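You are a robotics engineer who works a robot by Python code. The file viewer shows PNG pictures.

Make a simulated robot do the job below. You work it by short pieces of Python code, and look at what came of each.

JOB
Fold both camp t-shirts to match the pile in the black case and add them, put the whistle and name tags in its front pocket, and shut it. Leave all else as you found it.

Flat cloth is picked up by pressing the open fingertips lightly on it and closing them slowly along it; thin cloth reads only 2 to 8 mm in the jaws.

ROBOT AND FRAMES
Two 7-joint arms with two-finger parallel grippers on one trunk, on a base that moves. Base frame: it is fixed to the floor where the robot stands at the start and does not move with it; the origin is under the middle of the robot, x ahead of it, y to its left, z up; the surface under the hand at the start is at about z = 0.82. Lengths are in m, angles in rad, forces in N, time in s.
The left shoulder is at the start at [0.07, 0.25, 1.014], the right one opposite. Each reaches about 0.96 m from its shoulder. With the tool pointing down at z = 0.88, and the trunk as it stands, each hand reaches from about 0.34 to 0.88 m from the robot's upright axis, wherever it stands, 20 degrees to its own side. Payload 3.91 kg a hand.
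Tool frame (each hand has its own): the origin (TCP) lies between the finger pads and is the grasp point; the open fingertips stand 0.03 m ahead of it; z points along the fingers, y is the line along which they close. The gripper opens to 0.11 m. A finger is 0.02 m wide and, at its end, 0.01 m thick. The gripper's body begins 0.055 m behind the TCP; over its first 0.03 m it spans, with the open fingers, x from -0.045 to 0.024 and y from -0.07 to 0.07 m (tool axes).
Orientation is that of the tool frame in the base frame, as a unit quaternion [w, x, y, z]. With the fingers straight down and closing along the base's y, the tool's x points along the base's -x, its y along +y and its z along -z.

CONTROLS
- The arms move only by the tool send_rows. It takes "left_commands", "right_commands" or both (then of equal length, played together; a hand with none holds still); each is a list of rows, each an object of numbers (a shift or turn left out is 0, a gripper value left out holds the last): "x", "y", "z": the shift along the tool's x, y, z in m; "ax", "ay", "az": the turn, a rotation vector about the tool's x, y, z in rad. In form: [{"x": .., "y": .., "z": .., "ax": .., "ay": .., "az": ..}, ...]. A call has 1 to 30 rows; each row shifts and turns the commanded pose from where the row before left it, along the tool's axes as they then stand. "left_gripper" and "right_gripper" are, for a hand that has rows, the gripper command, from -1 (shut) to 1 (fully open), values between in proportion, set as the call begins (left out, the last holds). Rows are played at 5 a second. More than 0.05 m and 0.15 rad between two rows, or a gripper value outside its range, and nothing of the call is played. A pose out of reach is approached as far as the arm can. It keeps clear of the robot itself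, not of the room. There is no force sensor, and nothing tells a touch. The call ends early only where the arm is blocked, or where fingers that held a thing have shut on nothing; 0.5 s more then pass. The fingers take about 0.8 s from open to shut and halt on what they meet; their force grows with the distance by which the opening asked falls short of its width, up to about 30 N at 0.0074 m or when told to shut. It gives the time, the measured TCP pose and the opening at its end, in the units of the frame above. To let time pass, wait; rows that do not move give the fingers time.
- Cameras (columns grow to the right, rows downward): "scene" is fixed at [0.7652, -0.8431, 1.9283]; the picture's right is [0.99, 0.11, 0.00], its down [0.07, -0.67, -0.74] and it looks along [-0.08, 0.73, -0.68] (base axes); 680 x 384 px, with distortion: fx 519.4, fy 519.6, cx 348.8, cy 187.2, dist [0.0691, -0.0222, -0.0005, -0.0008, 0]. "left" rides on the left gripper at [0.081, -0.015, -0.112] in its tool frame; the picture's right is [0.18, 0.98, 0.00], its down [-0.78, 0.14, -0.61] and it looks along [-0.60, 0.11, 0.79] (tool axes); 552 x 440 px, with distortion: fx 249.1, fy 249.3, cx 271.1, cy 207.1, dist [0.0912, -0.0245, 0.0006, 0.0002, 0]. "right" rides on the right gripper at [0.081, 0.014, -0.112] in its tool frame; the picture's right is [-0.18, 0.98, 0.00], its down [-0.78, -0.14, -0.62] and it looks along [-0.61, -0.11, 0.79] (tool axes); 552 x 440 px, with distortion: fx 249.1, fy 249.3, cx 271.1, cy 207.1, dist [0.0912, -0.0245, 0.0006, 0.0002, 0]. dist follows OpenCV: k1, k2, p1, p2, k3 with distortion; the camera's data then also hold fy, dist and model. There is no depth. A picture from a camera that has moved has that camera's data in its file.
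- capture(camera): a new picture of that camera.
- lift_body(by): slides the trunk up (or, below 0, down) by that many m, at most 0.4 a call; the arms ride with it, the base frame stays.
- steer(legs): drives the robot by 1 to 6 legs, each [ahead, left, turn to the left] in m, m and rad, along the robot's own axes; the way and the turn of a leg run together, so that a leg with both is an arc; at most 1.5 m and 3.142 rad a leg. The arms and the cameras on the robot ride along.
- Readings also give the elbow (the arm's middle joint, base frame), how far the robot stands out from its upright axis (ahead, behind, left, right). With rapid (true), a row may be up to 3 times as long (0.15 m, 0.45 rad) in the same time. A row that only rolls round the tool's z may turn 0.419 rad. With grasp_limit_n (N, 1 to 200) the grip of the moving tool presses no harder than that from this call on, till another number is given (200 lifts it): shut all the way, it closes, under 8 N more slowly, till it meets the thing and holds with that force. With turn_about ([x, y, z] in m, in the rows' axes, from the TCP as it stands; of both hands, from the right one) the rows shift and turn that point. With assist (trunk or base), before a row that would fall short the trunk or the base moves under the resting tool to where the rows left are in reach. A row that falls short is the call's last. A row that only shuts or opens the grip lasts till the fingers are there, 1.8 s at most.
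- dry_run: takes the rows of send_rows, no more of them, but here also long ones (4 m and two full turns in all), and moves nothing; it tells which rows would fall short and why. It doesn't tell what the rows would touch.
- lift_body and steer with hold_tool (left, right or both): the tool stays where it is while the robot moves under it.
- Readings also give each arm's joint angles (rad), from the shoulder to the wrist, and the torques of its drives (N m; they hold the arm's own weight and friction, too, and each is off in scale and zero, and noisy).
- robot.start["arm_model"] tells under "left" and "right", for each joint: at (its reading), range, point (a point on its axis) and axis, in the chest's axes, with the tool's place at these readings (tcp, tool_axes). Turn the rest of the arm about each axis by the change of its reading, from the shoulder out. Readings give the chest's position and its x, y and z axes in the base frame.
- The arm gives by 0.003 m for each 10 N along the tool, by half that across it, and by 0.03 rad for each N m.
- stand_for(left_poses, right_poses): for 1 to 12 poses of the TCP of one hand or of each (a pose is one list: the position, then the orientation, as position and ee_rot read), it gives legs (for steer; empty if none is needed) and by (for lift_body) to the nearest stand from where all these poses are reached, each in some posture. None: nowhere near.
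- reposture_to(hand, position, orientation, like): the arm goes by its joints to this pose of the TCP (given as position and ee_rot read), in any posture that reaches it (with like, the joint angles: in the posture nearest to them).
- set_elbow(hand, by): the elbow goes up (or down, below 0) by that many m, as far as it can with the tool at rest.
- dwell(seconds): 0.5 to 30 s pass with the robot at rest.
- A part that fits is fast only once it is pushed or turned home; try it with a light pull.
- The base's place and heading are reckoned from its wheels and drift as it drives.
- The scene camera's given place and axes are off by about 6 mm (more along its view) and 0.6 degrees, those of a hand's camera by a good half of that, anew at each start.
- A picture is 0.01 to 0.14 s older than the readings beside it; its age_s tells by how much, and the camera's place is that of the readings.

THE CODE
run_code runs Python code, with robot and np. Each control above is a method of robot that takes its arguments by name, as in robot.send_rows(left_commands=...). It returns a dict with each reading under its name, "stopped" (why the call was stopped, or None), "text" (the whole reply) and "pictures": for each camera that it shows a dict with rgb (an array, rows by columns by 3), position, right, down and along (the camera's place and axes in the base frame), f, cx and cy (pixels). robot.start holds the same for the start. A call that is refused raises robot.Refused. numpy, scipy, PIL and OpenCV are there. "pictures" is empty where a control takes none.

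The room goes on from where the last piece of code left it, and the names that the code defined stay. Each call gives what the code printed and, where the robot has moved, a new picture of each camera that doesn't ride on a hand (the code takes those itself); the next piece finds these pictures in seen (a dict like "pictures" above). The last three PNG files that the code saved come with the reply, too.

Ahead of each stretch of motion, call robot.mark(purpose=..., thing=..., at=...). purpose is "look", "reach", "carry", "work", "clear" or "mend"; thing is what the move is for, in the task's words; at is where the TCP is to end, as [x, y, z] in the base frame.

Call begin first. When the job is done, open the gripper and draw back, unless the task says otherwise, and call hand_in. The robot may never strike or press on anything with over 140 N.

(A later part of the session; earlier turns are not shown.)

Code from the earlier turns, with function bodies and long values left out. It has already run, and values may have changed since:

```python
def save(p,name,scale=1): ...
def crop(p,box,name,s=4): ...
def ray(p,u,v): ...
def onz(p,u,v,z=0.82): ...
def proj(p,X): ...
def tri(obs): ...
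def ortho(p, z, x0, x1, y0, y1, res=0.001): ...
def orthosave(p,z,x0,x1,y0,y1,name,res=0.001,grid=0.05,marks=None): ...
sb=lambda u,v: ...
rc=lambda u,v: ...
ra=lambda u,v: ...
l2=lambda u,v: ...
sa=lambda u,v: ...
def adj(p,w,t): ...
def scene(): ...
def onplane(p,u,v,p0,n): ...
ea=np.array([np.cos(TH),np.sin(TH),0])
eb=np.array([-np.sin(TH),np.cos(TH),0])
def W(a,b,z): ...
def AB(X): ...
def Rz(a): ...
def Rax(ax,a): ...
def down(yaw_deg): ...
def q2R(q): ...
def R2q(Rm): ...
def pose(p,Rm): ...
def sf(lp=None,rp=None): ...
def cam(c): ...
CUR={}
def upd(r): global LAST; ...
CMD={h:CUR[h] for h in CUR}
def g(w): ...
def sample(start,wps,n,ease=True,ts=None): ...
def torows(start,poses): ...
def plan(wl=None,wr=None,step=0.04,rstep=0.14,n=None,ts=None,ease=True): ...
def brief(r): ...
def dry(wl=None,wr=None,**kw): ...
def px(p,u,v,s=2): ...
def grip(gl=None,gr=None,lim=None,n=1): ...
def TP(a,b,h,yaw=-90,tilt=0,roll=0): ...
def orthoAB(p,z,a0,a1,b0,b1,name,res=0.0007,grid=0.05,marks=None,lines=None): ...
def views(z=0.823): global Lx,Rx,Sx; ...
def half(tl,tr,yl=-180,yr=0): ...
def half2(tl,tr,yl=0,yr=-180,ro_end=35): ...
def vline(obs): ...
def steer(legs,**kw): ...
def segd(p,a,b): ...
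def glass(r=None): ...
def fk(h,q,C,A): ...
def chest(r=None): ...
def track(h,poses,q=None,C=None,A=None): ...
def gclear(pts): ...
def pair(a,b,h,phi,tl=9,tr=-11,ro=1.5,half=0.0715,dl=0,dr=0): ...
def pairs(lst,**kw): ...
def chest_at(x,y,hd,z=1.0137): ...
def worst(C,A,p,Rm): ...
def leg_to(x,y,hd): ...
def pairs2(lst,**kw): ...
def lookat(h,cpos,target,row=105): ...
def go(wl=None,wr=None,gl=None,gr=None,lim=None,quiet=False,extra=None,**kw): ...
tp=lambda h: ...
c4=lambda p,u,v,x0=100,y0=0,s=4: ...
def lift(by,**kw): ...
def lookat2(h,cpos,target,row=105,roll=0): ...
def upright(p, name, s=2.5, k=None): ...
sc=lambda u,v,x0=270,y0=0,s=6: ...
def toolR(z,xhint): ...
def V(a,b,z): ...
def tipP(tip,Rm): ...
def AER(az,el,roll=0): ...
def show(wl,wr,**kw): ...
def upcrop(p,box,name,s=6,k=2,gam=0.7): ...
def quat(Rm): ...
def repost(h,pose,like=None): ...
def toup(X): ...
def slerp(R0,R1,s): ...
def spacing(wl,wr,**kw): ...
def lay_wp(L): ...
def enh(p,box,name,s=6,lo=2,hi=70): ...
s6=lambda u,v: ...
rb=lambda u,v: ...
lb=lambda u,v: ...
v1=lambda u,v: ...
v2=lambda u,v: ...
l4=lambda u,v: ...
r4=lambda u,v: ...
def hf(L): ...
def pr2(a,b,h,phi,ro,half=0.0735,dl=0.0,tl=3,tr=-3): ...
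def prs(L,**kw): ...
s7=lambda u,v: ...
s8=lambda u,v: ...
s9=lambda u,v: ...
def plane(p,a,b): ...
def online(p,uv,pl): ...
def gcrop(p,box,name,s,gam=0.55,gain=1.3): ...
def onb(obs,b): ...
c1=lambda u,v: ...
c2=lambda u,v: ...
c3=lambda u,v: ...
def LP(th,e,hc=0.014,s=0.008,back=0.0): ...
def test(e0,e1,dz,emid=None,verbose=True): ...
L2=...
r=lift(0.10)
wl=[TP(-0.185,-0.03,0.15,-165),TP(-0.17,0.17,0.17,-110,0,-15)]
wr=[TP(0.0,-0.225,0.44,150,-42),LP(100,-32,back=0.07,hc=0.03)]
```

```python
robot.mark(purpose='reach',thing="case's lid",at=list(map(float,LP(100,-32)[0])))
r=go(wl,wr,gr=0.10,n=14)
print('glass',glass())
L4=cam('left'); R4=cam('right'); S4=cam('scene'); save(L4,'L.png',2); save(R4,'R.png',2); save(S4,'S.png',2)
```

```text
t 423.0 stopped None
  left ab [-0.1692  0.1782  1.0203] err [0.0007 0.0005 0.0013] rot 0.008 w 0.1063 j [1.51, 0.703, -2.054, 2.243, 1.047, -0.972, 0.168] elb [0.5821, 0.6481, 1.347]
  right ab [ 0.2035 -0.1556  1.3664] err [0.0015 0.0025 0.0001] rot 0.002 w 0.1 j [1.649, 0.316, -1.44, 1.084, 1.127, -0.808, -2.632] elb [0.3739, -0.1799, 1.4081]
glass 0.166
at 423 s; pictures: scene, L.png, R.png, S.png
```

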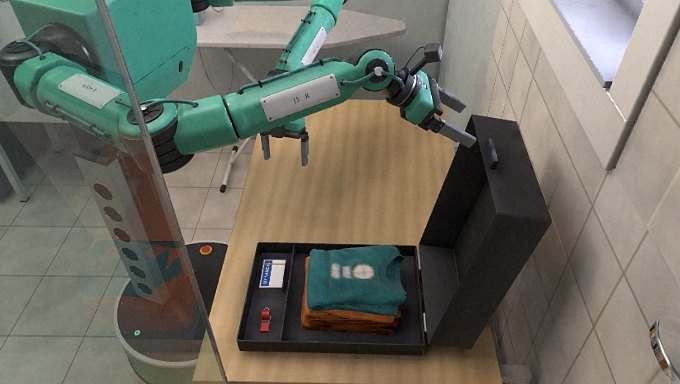

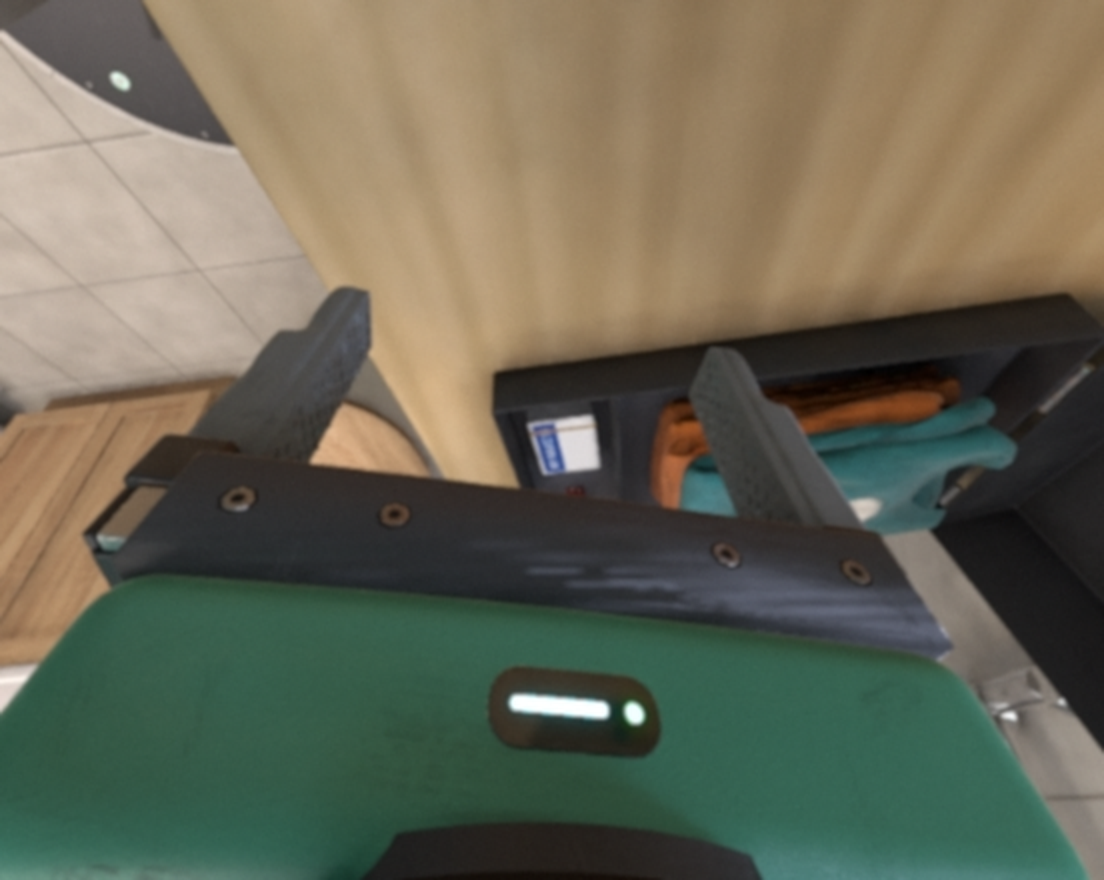

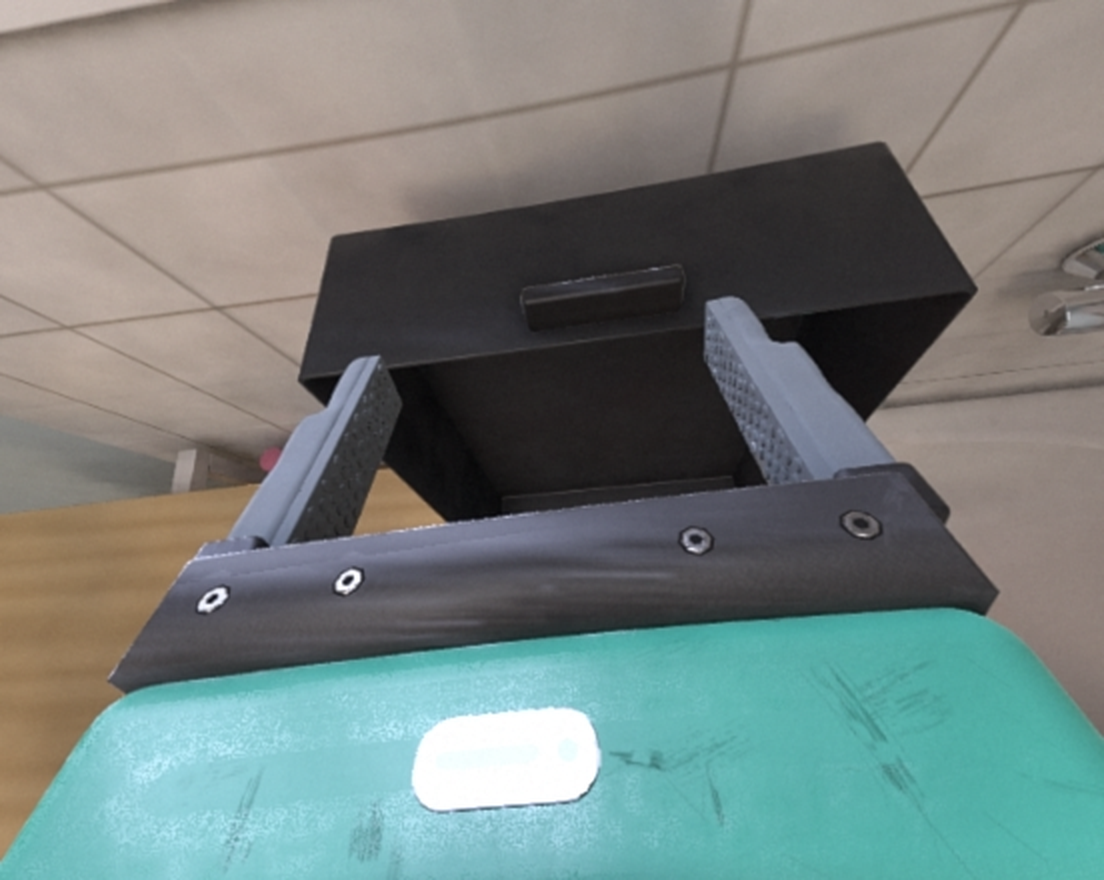

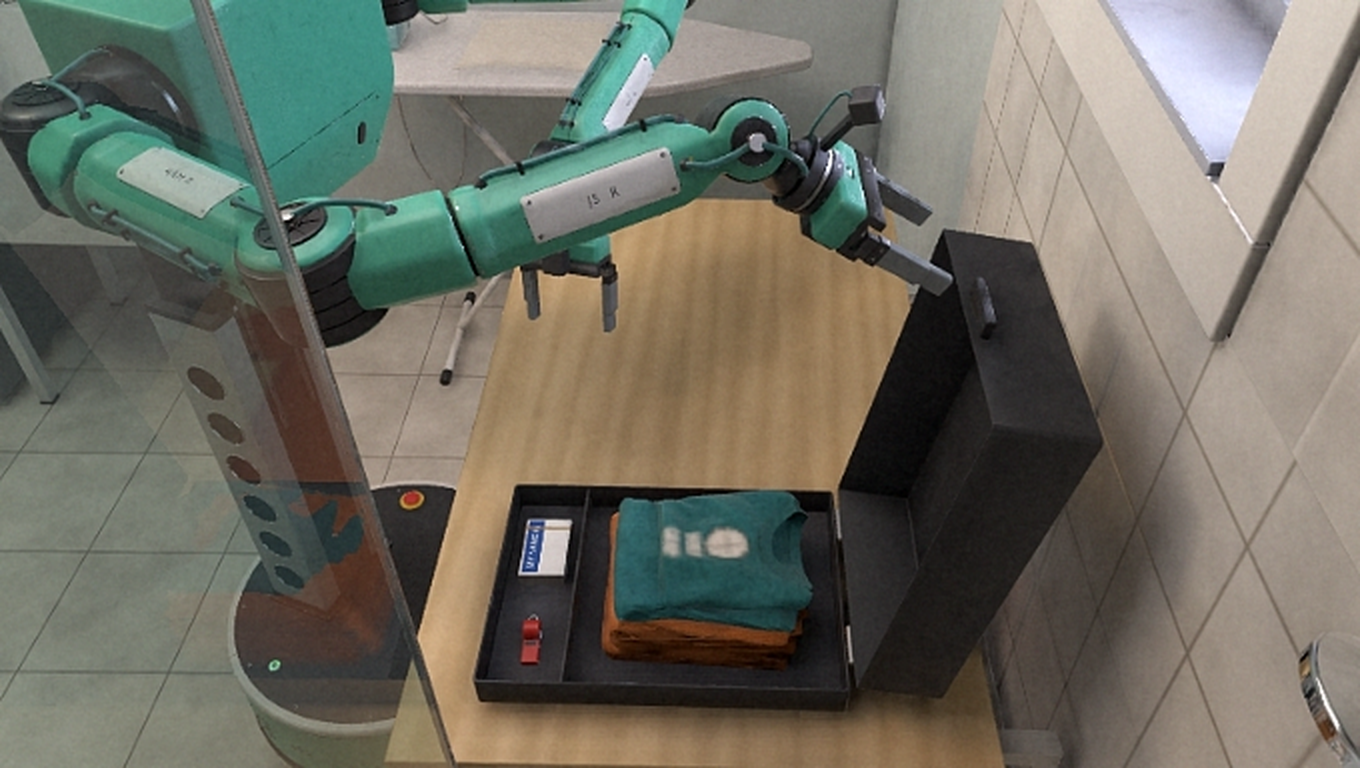

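```python
gcrop(R4,(240,115,370,185),'c1.png',9,0.5,1.6)
from scipy.optimize import least_squares
cor=[(299,380),(977,290),(331,236),(885,142)]
def rayAB(obs):
    o,d=ray(*obs); return AB(o),np.array([d@ea,d@eb,d[2]])
for Wd in (0.294,0.298):
    def model(x):
        c=x[:3]; th=x[3]; yw=x[4]; D=x[5]
        Rz_=Rz(yw); wv=Rz_@np.array([np.sin(th),0,np.cos(th)]); bv=Rz_@np.array([0,1,0.]); u=Rz_@np.array([-np.cos(th),0,np.sin(th)])
        return np.array([c+bv*Wd/2,c-bv*Wd/2,c+bv*Wd/2+D*wv,c-bv*Wd/2+D*wv]),u,wv,bv
    def res(x):
        P=model(x)[0]; out=[]
        for p,uv in zip(P,cor):
            o,d=rayAB(px(R4,*uv)); out+=list(np.cross(d,p-o))
        return np.r_[out,(x[3]-np.radians(100))*0.02]
    s=least_squares(res,[0.265,-0.16,1.29,np.radians(100),0,0.1]); x=s.x
    print(Wd,x[:3].round(4),np.degrees(x[3:5]).round(1),x[5].round(4),np.abs(s.fun).max().round(4))
    P,u,wv,bv=model(x)
    def onp(uv,off):
        o,d=rayAB(px(R4,*uv)); X=o+d*((x[:3]+off*u-o)@u)/(d@u); return X.round(4),round((X-x[:3])@wv,4),round((X-x[:3])@bv,4)
    print(' base',onp((531,331),0),onp((682,305),0))
    for off in (0.016,0.02): print(' top',off,onp((523,303),off),onp((684,277),off),onp((522,289),off))
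for (u_,v_),(U,Vv) in zip(cor,[(108,90),(330,962),(502,147),(822,1040)]):
    X,e=tri([px(R4,u_,v_),c1(U,Vv)]); print(AB(X).round(4),e)
# fingertip check
Xt=CUR['right'][0]; Rm=CUR['right'][1]
for sy in(-1,1):
    for sx in (-1,1): print(sy,sx,np.round(np.array(proj(R4,Xt+Rm@np.array([0.01*sx,0.05*sy,0.03])))*2,0))
```

```text
0.294 [ 0.258  -0.1773  1.2897] [99.9 -1.8] 0.0984 0.0004
 base (array([ 0.2705, -0.1447,  1.2877]), np.float64(0.0117), np.float64(0.033)) (array([ 0.2713, -0.2148,  1.2872]), np.float64(0.0147), np.float64(-0.0371))
 top 0.016 (array([ 0.2764, -0.1442,  1.3029]), np.float64(0.0148), np.float64(0.0336)) (array([ 0.2756, -0.2147,  1.3027]), np.float64(0.0162), np.float64(-0.0368)) (array([ 0.2847, -0.1442,  1.3015]), np.float64(0.0232), np.float64(0.0339))
 top 0.02 (array([ 0.2734, -0.1449,  1.3075]), np.float64(0.0111), np.float64(0.0329)) (array([ 0.2726, -0.2136,  1.3073]), np.float64(0.0125), np.float64(-0.0359)) (array([ 0.2815, -0.1448,  1.3061]), np.float64(0.0193), np.float64(0.0332))
0.298 [ 0.2595 -0.1774  1.2869] [99.9 -1.8] 0.0997 0.0004
 base (array([ 0.2721, -0.1443,  1.2849]), np.float64(0.0118), np.float64(0.0334)) (array([ 0.2729, -0.2154,  1.2844]), np.float64(0.0149), np.float64(-0.0376))
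 top 0.016 (array([ 0.2783, -0.1438,  1.3001]), np.float64(0.0152), np.float64(0.0341)) (array([ 0.2774, -0.2153,  1.2998]), np.float64(0.0166), np.float64(-0.0374)) (array([ 0.2867, -0.1438,  1.2986]), np.float64(0.0238), np.float64(0.0344))
 top 0.02 (array([ 0.2753, -0.1445,  1.3046]), np.float64(0.0115), np.float64(0.0334)) (array([ 0.2744, -0.2143,  1.3044]), np.float64(0.0129), np.float64(-0.0364)) (array([ 0.2835, -0.1444,  1.3032]), np.float64(0.0199), np.float64(0.0337))
[ 0.262  -0.0353  1.3001] [0.0047, 0.0047]
[ 0.2583 -0.3202  1.2982] [0.008, 0.008]
[ 0.3566 -0.0356  1.2839] [0.0053, 0.0053]
[ 0.3535 -0.3231  1.2807] [0.0083, 0.0083]
-1 -1 [[405. 391.]]
-1 1 [[383. 341.]]
1 -1 [[699. 345.]]
1 1 [[700. 288.]]
at 423 s; pictures: c1.png
```

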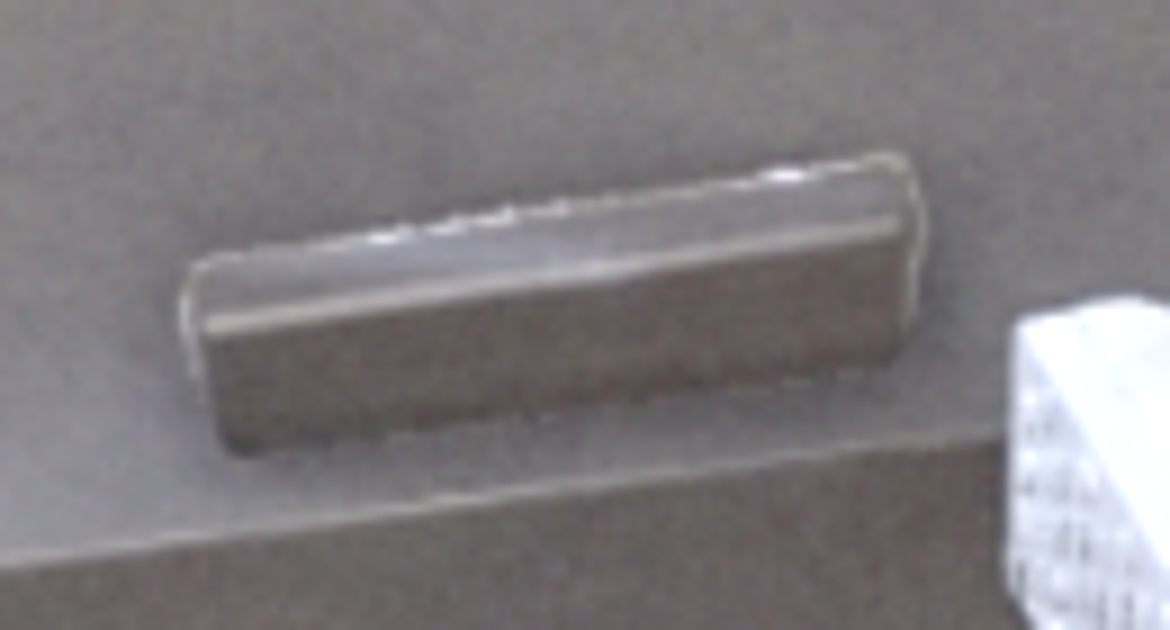

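```python
HG=dict(a=0.187,z=0.866,b=-0.1765,R=0.431,w=0.017,psi=-1.5)
def LP(th,e,hc=0.015,s=0.008,back=0.0,db=0.0):
    t=np.radians(th); r=HG['R']+hc; ps=np.radians(HG['psi'])
    da=-r*np.cos(t)+HG['w']*np.sin(t); z=HG['z']+r*np.sin(t)+HG['w']*np.cos(t)
    Rm=AER(HG['psi'],e,0)
    return (W(HG['a']+da*np.cos(ps),HG['b']+db+da*np.sin(ps),z)-(0.03-s+back)*Rm[:,2],Rm)
wr=[LP(100,-32,hc=0.02,back=0.03,db=-0.002),LP(100,-32,db=-0.002)]
show(None,wr)
r=go(None,wr,n=6)
R5=cam('right'); S5=cam('scene'); save(R5,'R.png',2); gcrop(S5,(440,105,540,205),'c1.png',9)
```

```text
right [ 1.6   0.21 -1.43  0.83  1.19 -0.72 -2.78] elb [ 0.4  -0.15  1.39] res 0.000
  right [ 1.58  0.13 -1.42  0.67  1.24 -0.67 -2.89] elb [ 0.41 -0.11  1.38] res 0.000
  right [ 1.58  0.13 -1.42  0.67  1.24 -0.67 -2.89] elb [ 0.41 -0.11  1.38] res 0.000
  glass 0.172
3 rows: every row is in reach
t 424.7 stopped None
  left ab [-0.1693  0.1782  1.0197] err [0.0006 0.0005 0.0007] rot 0.003 w 0.1063 j [1.508, 0.703, -2.053, 2.244, 1.042, -0.974, 0.18] elb [0.5819, 0.648, 1.3459]
  right ab [ 0.2654 -0.1787  1.3142] err [0.0027 0.002  0.0003] rot 0.003 w 0.1 j [1.576, 0.129, -1.403, 0.679, 1.222, -0.684, -2.882] elb [0.411, -0.1148, 1.381]
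at 425 s; pictures: scene, R.png, c1.png
```

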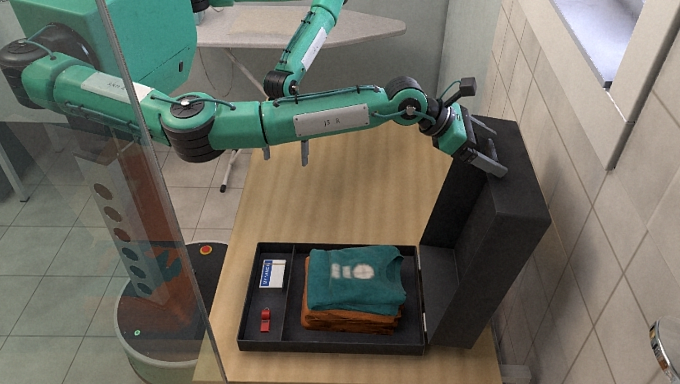

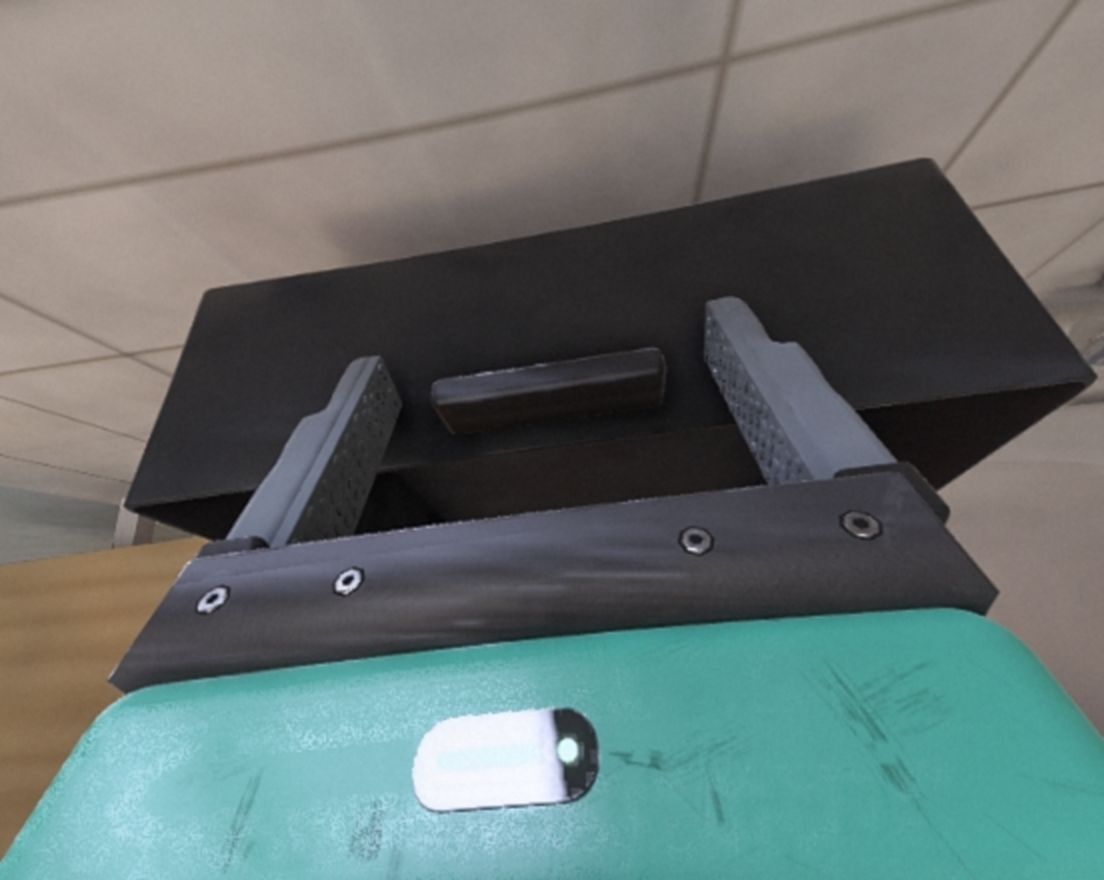

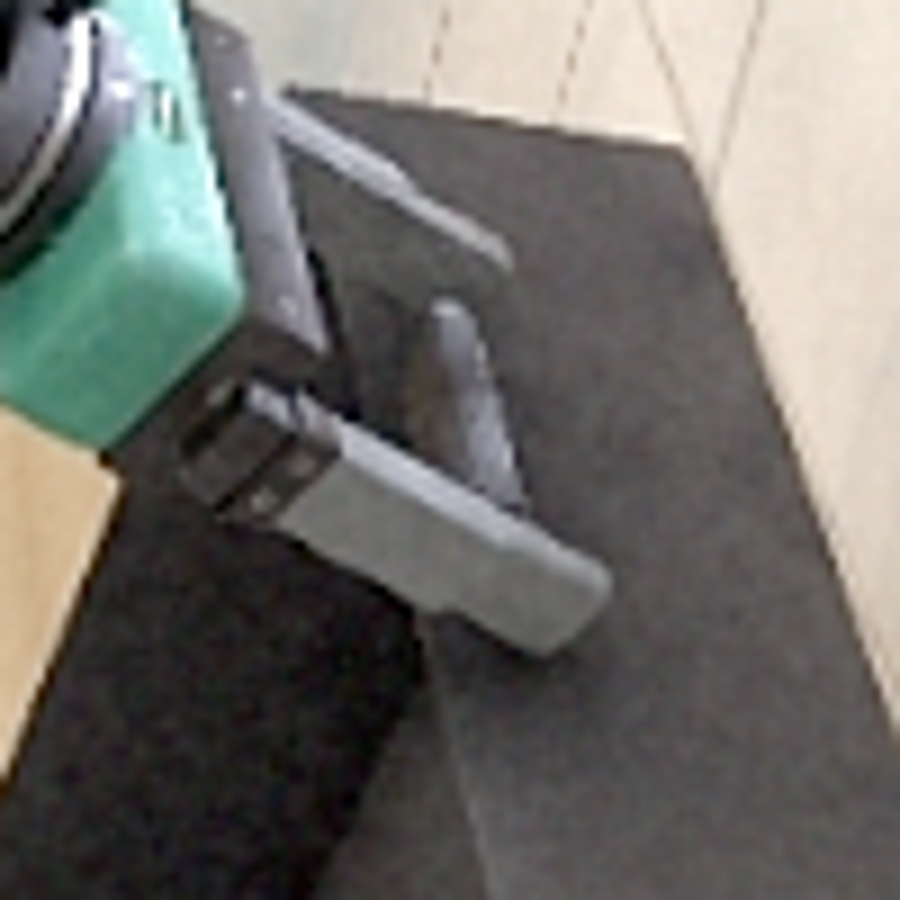

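```python
p,Rm=CUR['right']
for n,a4,a5 in (('topback L',(523,289),(434,381)),('topback R',(681,265),(660,348)),('topfront L',(526,303),(437,402)),('topfront R',(680,280),(659,369)),('base L',(531,331),(453,433)),('base R',(680,307),(660,405)),('rim L',(299,380),(125,506)),('rim R',(977,290),(1097,378)),('back L',(331,236),(204,290)),('back R',(885,142),(931,157))):
    X,e=tri([px(R4,*a4),px(R5,*a5)]); print(n,AB(X).round(4),'tool',(Rm.T@(X-p)).round(4),e)
```

```text
topback L [ 0.2797 -0.1457  1.3081] tool [ 0.002  -0.0333  0.0146] [0.0003, 0.0003]
topback R [ 0.2754 -0.2129  1.3117] tool [0.0037 0.0339 0.0106] [0.0005, 0.0005]
topfront L [ 0.2726 -0.1464  1.3081] tool [-0.0018 -0.0325  0.0086] [0.0002, 0.0002]
topfront R [ 0.2705 -0.2119  1.3087] tool [-0.0015  0.033   0.008 ] [0.0004, 0.0004]
base L [ 0.2682 -0.1453  1.2913] tool [-0.0185 -0.0334  0.0138] [0.0003, 0.0003]
base R [ 0.2624 -0.2112  1.301 ] tool [-0.0123  0.0326  0.0052] [0.0003, 0.0003]
rim L [ 0.2633 -0.0296  1.2878] tool [-0.0259 -0.1489  0.0089] [0.0001, 0.0001]
rim R [ 0.2538 -0.3249  1.2892] tool [-0.025   0.1466  0.0068] [0.0, 0.0]
back L [ 0.3611 -0.0322  1.2713] tool [ 0.0122 -0.149   0.1005] [0.0004, 0.0004]
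back R [ 0.3485 -0.3258  1.274 ] tool [0.0124 0.1448 0.0951] [0.0001, 0.0001]
at 425 s; pictures: none, as the robot has not moved
```

```python
from scipy.interpolate import PchipInterpolator
EF=PchipInterpolator([0,25,50,75,100],[-15,-27,-40,-41,-32])
def ARC(t0,t1,k=8): 
    return [LP(t,float(EF(t)),hc=0.0155,s=0.008+0.002*min(1,(100-t)/20),db=-0.001-0.001*t/100) for t in np.linspace(t0,t1,k+1)[1:]]
show(None,ARC(100,0,20))
r=grip(None,0.0,lim=20)
w=r['right_gripper_width']
if 0.062<w<0.075:
    wr=ARC(100,58)
    robot.mark(purpose='work',thing="case's lid",at=list(map(float,ARC(10,0,1)[-1][0])))
    r=go(None,wr,n=14)
R6=cam('right'); S6=cam('scene'); save(R6,'R.png',2); save(S6,'S.png',2)
```

```text
right [ 1.59  0.75 -1.48  1.8   1.02 -1.02 -2.33] elb [ 0.25 -0.3   1.38] res 0.000
  right [ 1.    1.22 -1.59  2.35 -0.07 -0.81 -1.72] elb [ 0.05 -0.35  1.29] res 0.000
  right [ 0.45  1.03 -1.6   1.88 -1.27 -0.84 -0.92] elb [ 0.03 -0.3   1.18] res 0.000
  glass 0.134
25 rows: every row is in reach
t 426.2 stopped None
  left ab [-0.1693  0.1781  1.0197] err [0.0006 0.0004 0.0007] rot 0.003 w 0.1063 j [1.508, 0.703, -2.053, 2.244, 1.044, -0.974, 0.178] elb [0.5819, 0.648, 1.3459]
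  right ab [ 0.265  -0.179   1.3138] err [ 0.0023  0.0016 -0.0001] rot 0.007 w 0.07 j [1.578, 0.127, -1.401, 0.675, 1.223, -0.689, -2.885] elb [0.4119, -0.1139, 1.381]
t 429.5 stopped None
  left ab [-0.1695  0.1775  1.0197] err [ 0.0005 -0.0002  0.0007] rot 0.004 w 0.1063 j [1.52, 0.696, -2.068, 2.241, 1.044, -0.962, 0.185] elb [0.5829, 0.6451, 1.3502]
  right ab [-0.0493 -0.1699  1.2667] err [0.0009 0.0021 0.    ] rot 0.005 w 0.07 j [1.55, 0.873, -1.499, 2.0, 0.93, -1.021, -2.217] elb [0.2069, -0.322, 1.372]
at 429 s; pictures: scene, R.png, S.png
```

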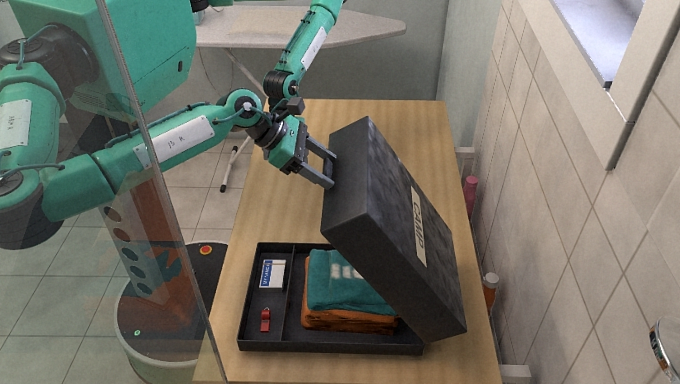

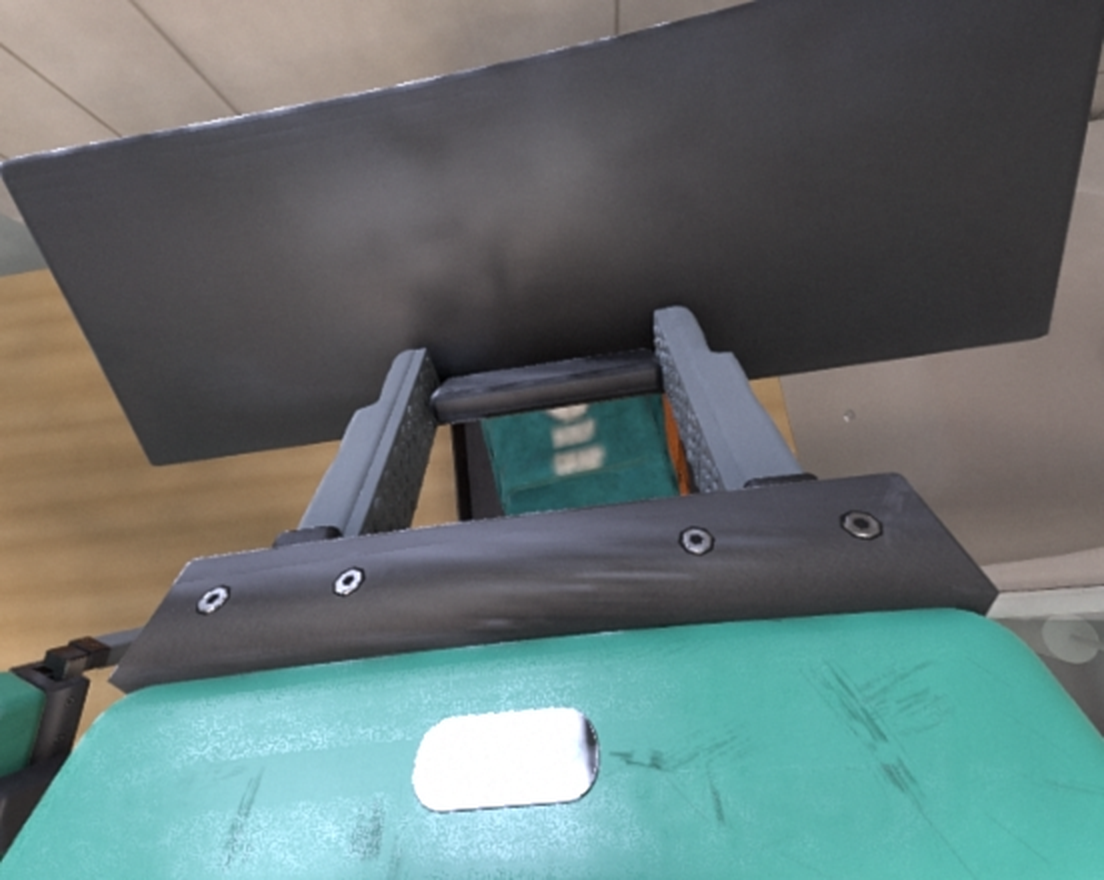

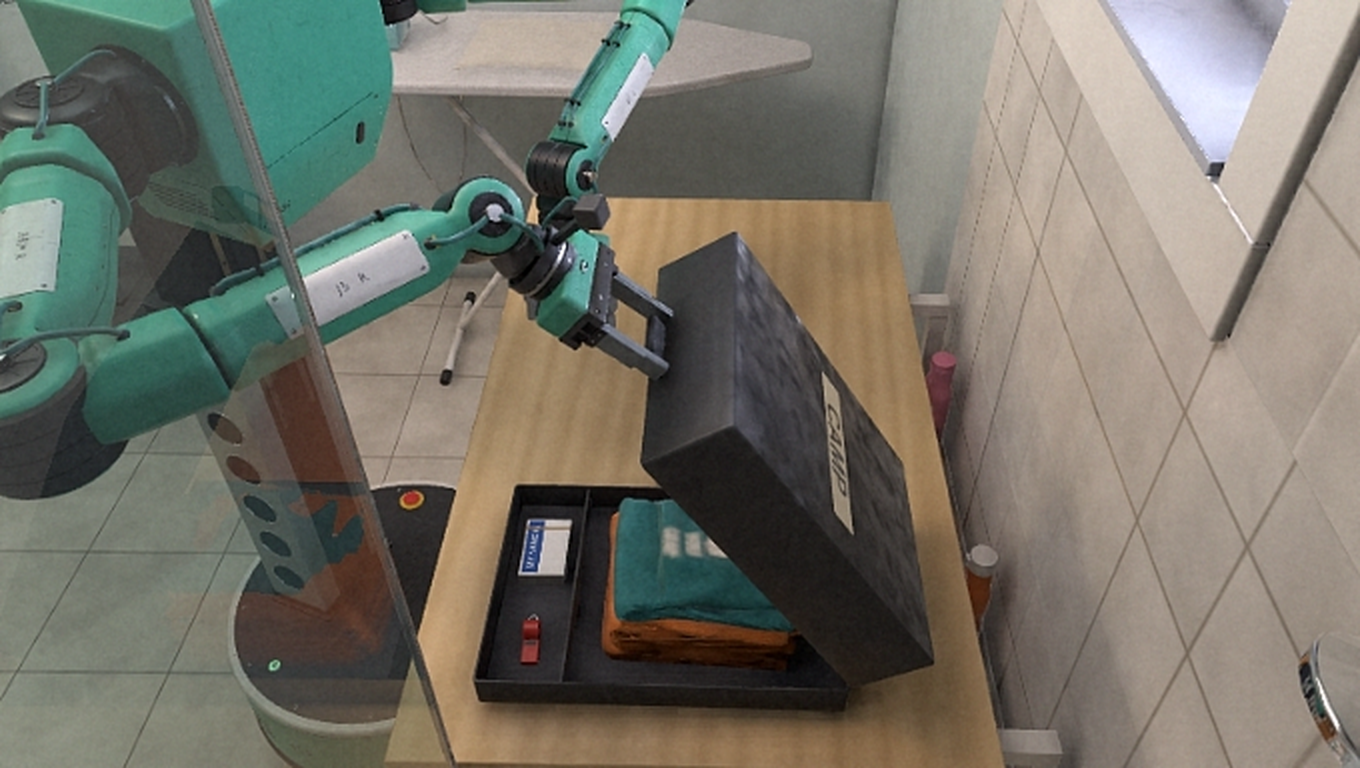

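```python
wr=ARC(58,4,10)
r=go(None,wr,n=17)
R7=cam('right'); S7=cam('scene'); L7=cam('left'); save(R7,'R.png',2); save(S7,'S.png',2); save(L7,'L.png',2)
print(r['right_joint torques'])
```

```text
t 433.3 stopped None
  left ab [-0.1695  0.1771  1.0195] err [ 0.0005 -0.0006  0.0005] rot 0.004 w 0.1063 j [1.52, 0.696, -2.068, 2.238, 1.047, -0.96, 0.182] elb [0.5829, 0.6451, 1.3502]
  right ab [-0.2762 -0.1633  0.9226] err [-0.0001  0.0021  0.0027] rot 0.005 w 0.07 j [0.517, 1.086, -1.62, 1.997, -1.133, -0.833, -1.031] elb [0.027, -0.3151, 1.1981]
[8.06, 13.56, 4.38, 5.42, -0.13, -0.65, -0.03]
at 433 s; pictures: scene, R.png, S.png, L.png
```

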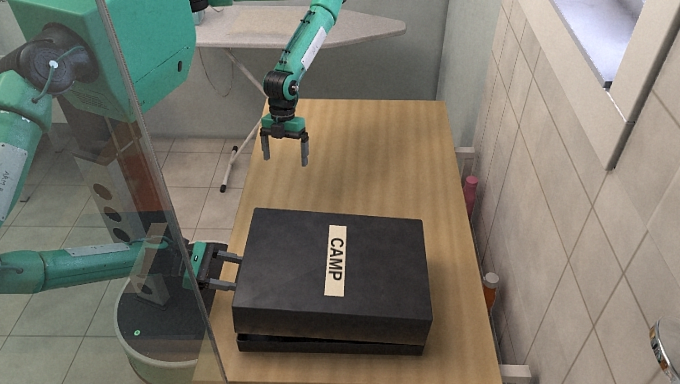

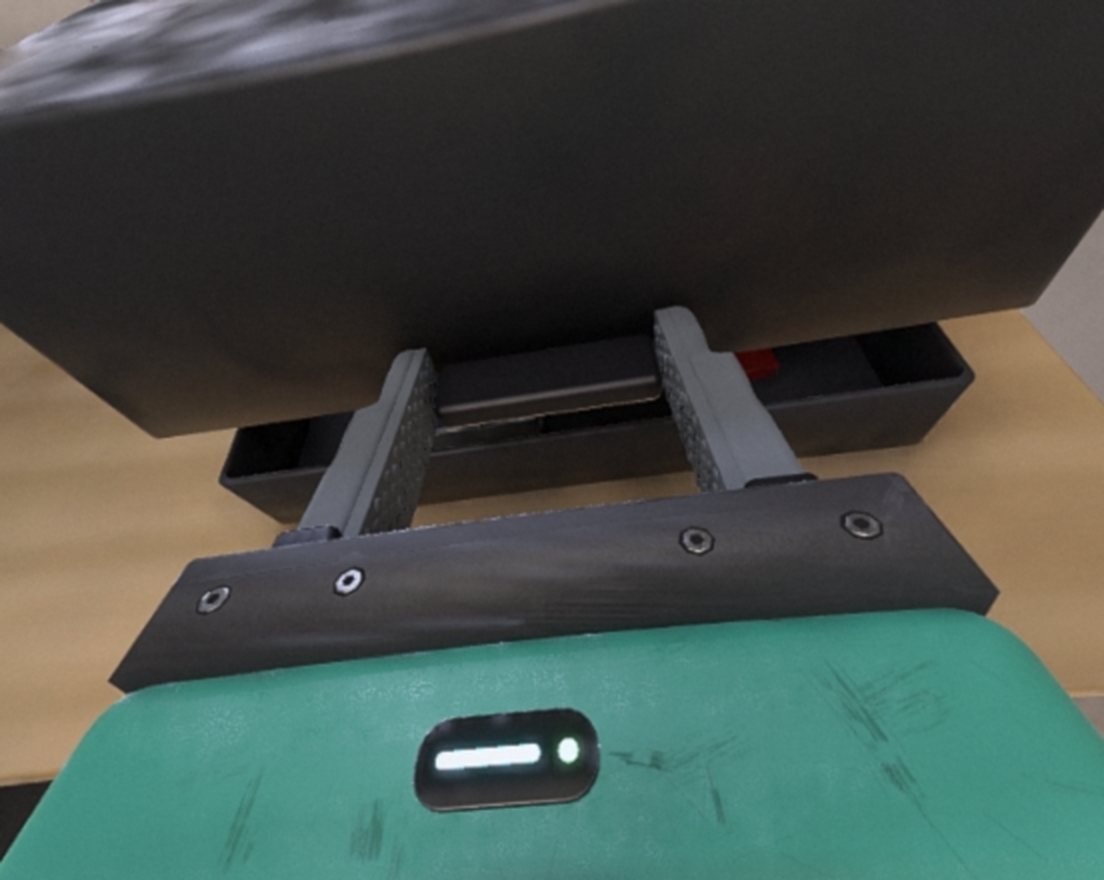

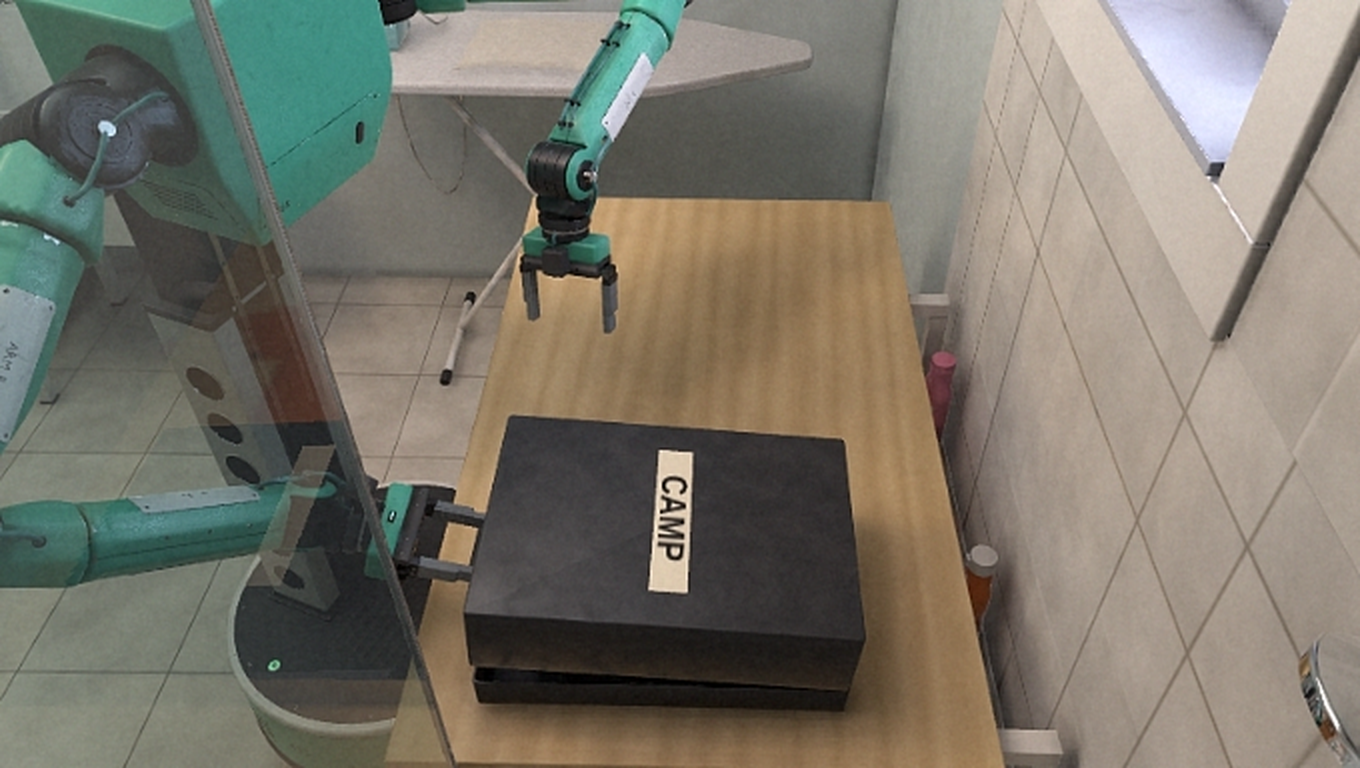

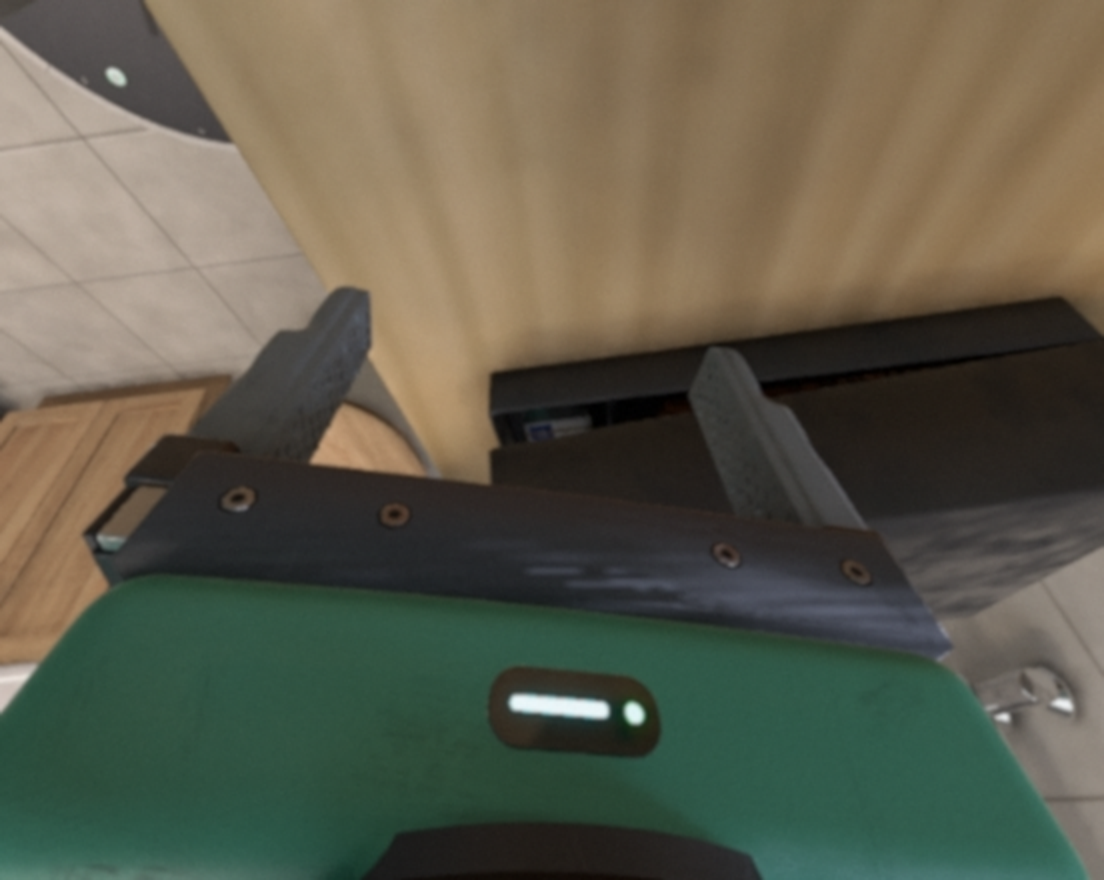

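```python
def pair(p,uv1,uv2,Wd=0.296):
    o,d1=rayAB(px(p,*uv1)); _,d2=rayAB(px(p,*uv2)); X1=d1/-d1[2]; X2=d2/-d2[2]; k=Wd/np.linalg.norm(X1-X2); return (o+k*X1).round(4),(o+k*X2).round(4)
print('lid',pair(R7,(158,437),(1033,305))); print('base',pair(R7,(220,481),(974,376)))
```

```text
lid (array([-0.2433, -0.0149,  0.8964]), array([-0.253 , -0.3108,  0.8964]))
base (array([-0.2447, -0.0146,  0.863 ]), array([-0.2535, -0.3105,  0.863 ]))
at 433 s; pictures: none, as the robot has not moved
```

```python
wr=[LP(2,-16,hc=0.0155,s=0.010,db=-0.001),LP(-0.6,-15.5,hc=0.0155,s=0.010,db=-0.001)]
r=go(None,wr,n=6)
R8=cam('right'); S8=cam('scene'); L8=cam('left'); save(R8,'R.png',2); gcrop(S8,(200,190,450,370),'c1.png',5); save(L8,'L.png',2)
print(r['right_joint torques'])
```

```text
t 434.8 stopped None
  left ab [-0.1696  0.1777  1.0196] err [ 0.0004 -0.0001  0.0006] rot 0.004 w 0.1063 j [1.52, 0.696, -2.068, 2.238, 1.047, -0.96, 0.18] elb [0.5829, 0.6451, 1.3502]
  right ab [-0.2792 -0.1632  0.8873] err [-0.0006  0.0021  0.0036] rot 0.008 w 0.07 j [0.469, 1.028, -1.62, 1.881, -1.257, -0.857, -0.925] elb [0.0321, -0.3031, 1.1759]
[7.93, 14.34, 4.31, 3.62, 0.05, -0.83, 0.06]
at 435 s; pictures: scene, R.png, c1.png, L.png
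```

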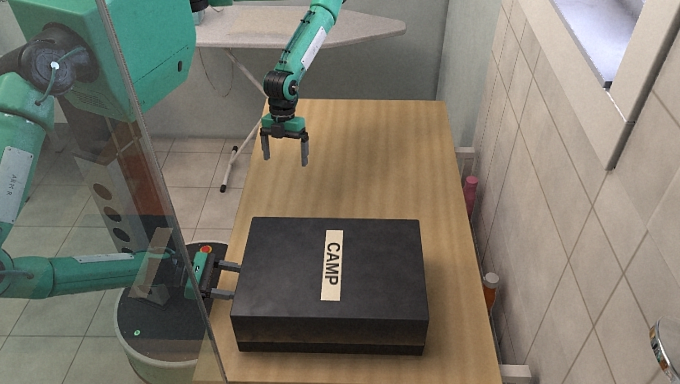

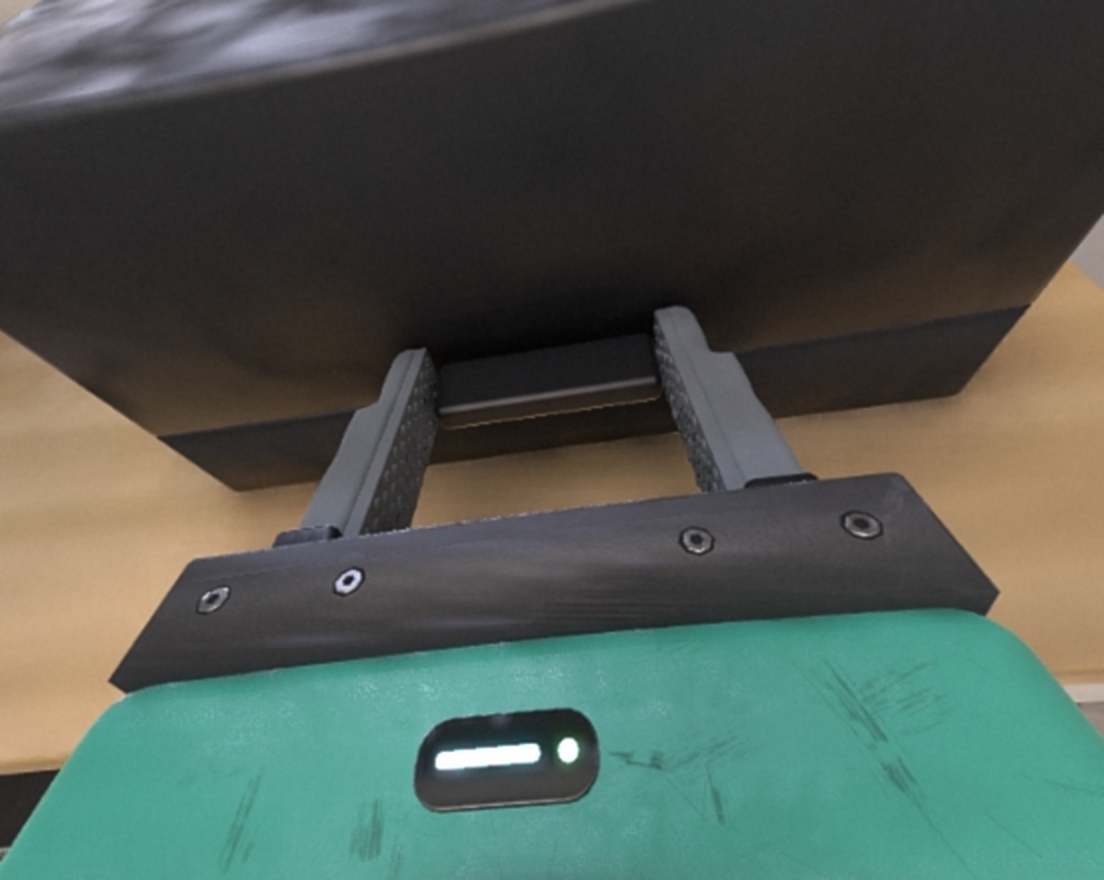

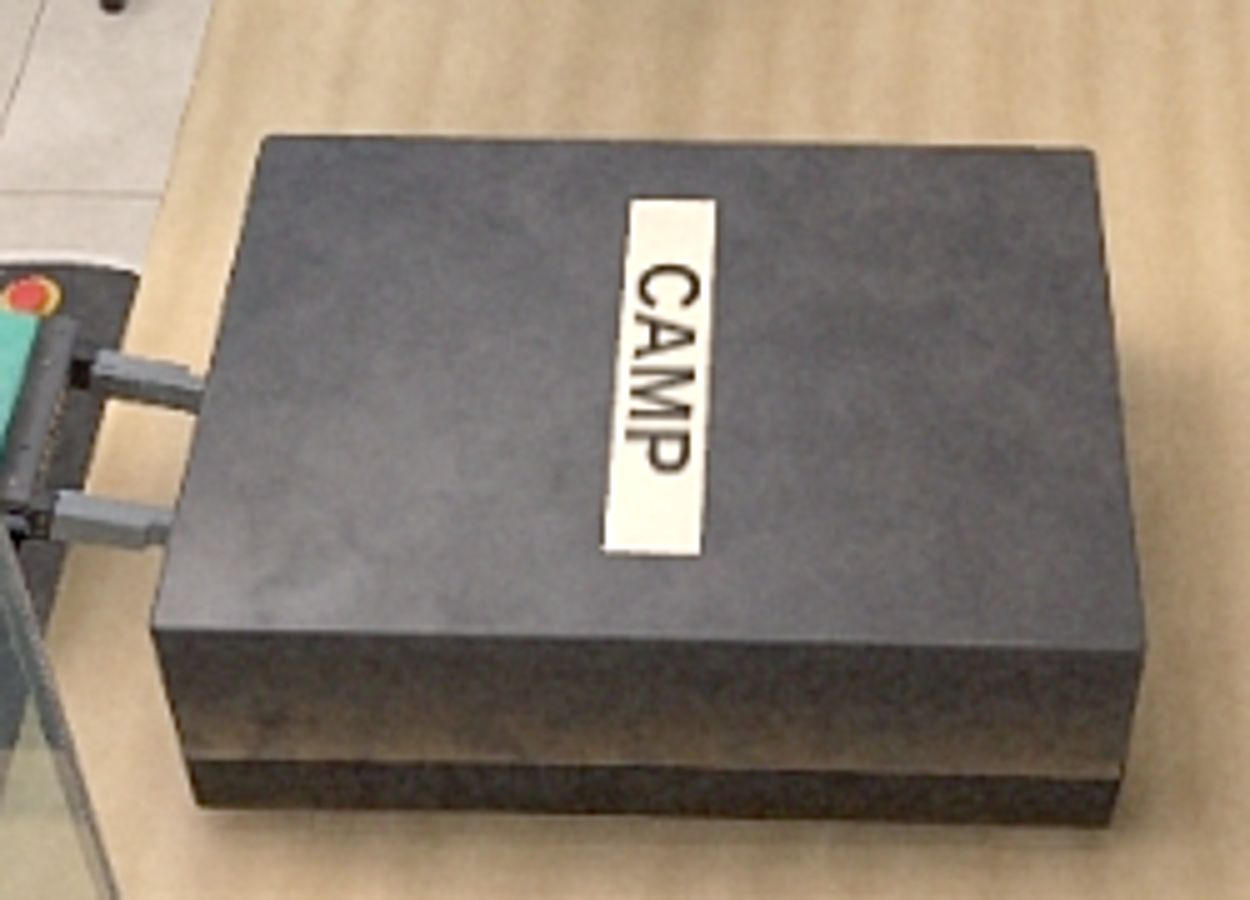

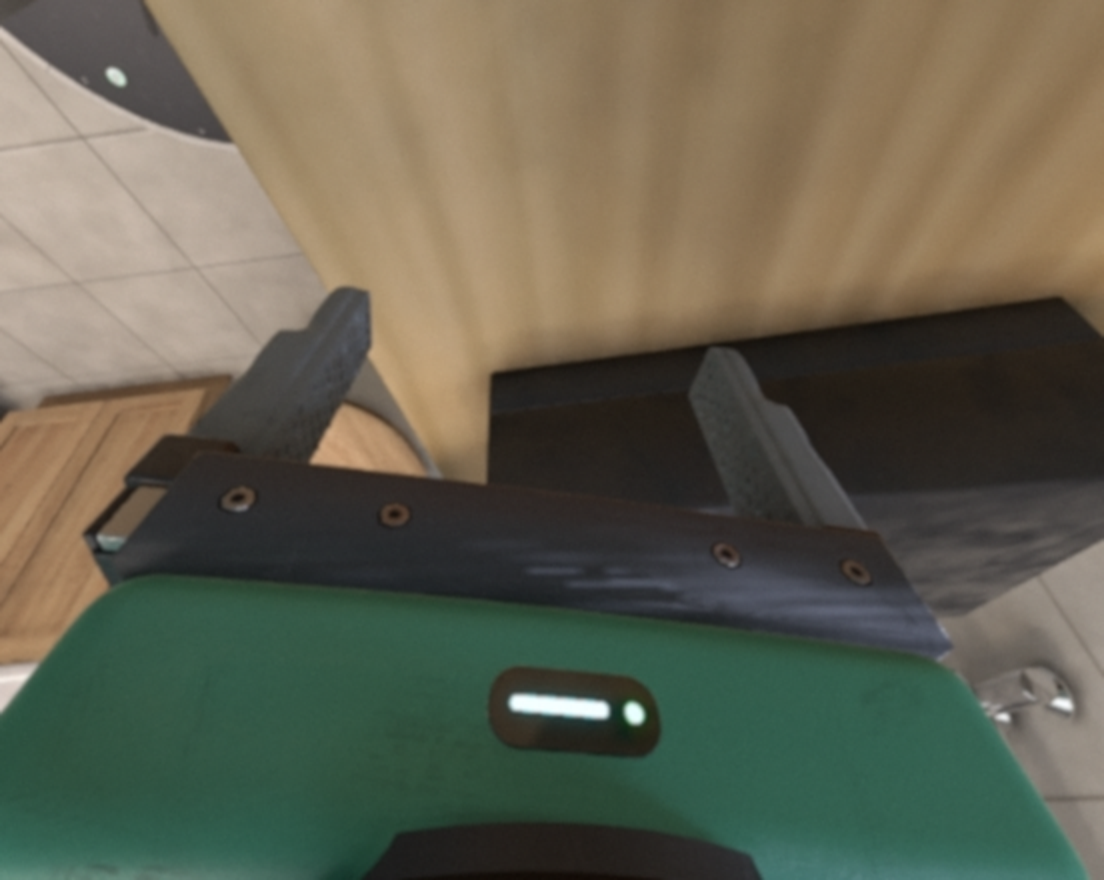

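```python
wr=[LP(-0.3,-15.5,hc=0.0155,s=0.010,db=-0.001,back=0.04),LP(2,-20,hc=0.0155,s=0.010,db=-0.005,back=0.12)]
show(None,wr)
robot.mark(purpose='clear',thing="case's lid",at=list(map(float,wr[-1][0])))
r=grip(None,0.10)
r=go(None,wr,n=6)
R9=cam('right'); S9=cam('scene'); L9=cam('left'); save(R9,'R.png',2); save(S9,'S.png',2)
S0=robot.start['pictures']['scene']; save(S0,'S0.png',2)
```

```text
right [ 0.42  1.15 -1.65  2.   -1.3  -0.9  -0.93] elb [-0.   -0.32  1.21] res 0.000
  right [ 0.4   1.23 -1.67  2.1  -1.29 -0.9  -0.95] elb [-0.02 -0.33  1.24] res 0.000
  right [ 0.39  1.3  -1.68  2.17 -1.29 -0.91 -0.97] elb [-0.04 -0.33  1.26] res 0.000
  glass 0.356
4 rows: every row is in reach
t 435.6 stopped None
  left ab [-0.1697  0.1769  1.0197] err [ 0.0003 -0.0009  0.0007] rot 0.004 w 0.1063 j [1.52, 0.696, -2.068, 2.236, 1.047, -0.96, 0.18] elb [0.5829, 0.6451, 1.3502]
  right ab [-0.2801 -0.1648  0.8851] err [-0.0014  0.0004  0.0014] rot 0.006 w 0.1 j [0.471, 1.03, -1.621, 1.88, -1.248, -0.852, -0.927] elb [0.031, -0.3029, 1.1759]
t 437.2 stopped None
  left ab [-0.1699  0.177   1.0198] err [ 0.0001 -0.0008  0.0008] rot 0.004 w 0.1063 j [1.52, 0.696, -2.068, 2.236, 1.049, -0.96, 0.18] elb [0.5829, 0.6451, 1.3502]
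  right ab [-0.3907 -0.1659  0.9486] err [-0.0008  0.0005  0.0021] rot 0.009 w 0.1 j [0.389, 1.309, -1.689, 2.185, -1.278, -0.913, -0.976] elb [-0.0371, -0.3309, 1.261]
at 437 s; pictures: scene, R.png, S.png, S0.png
```

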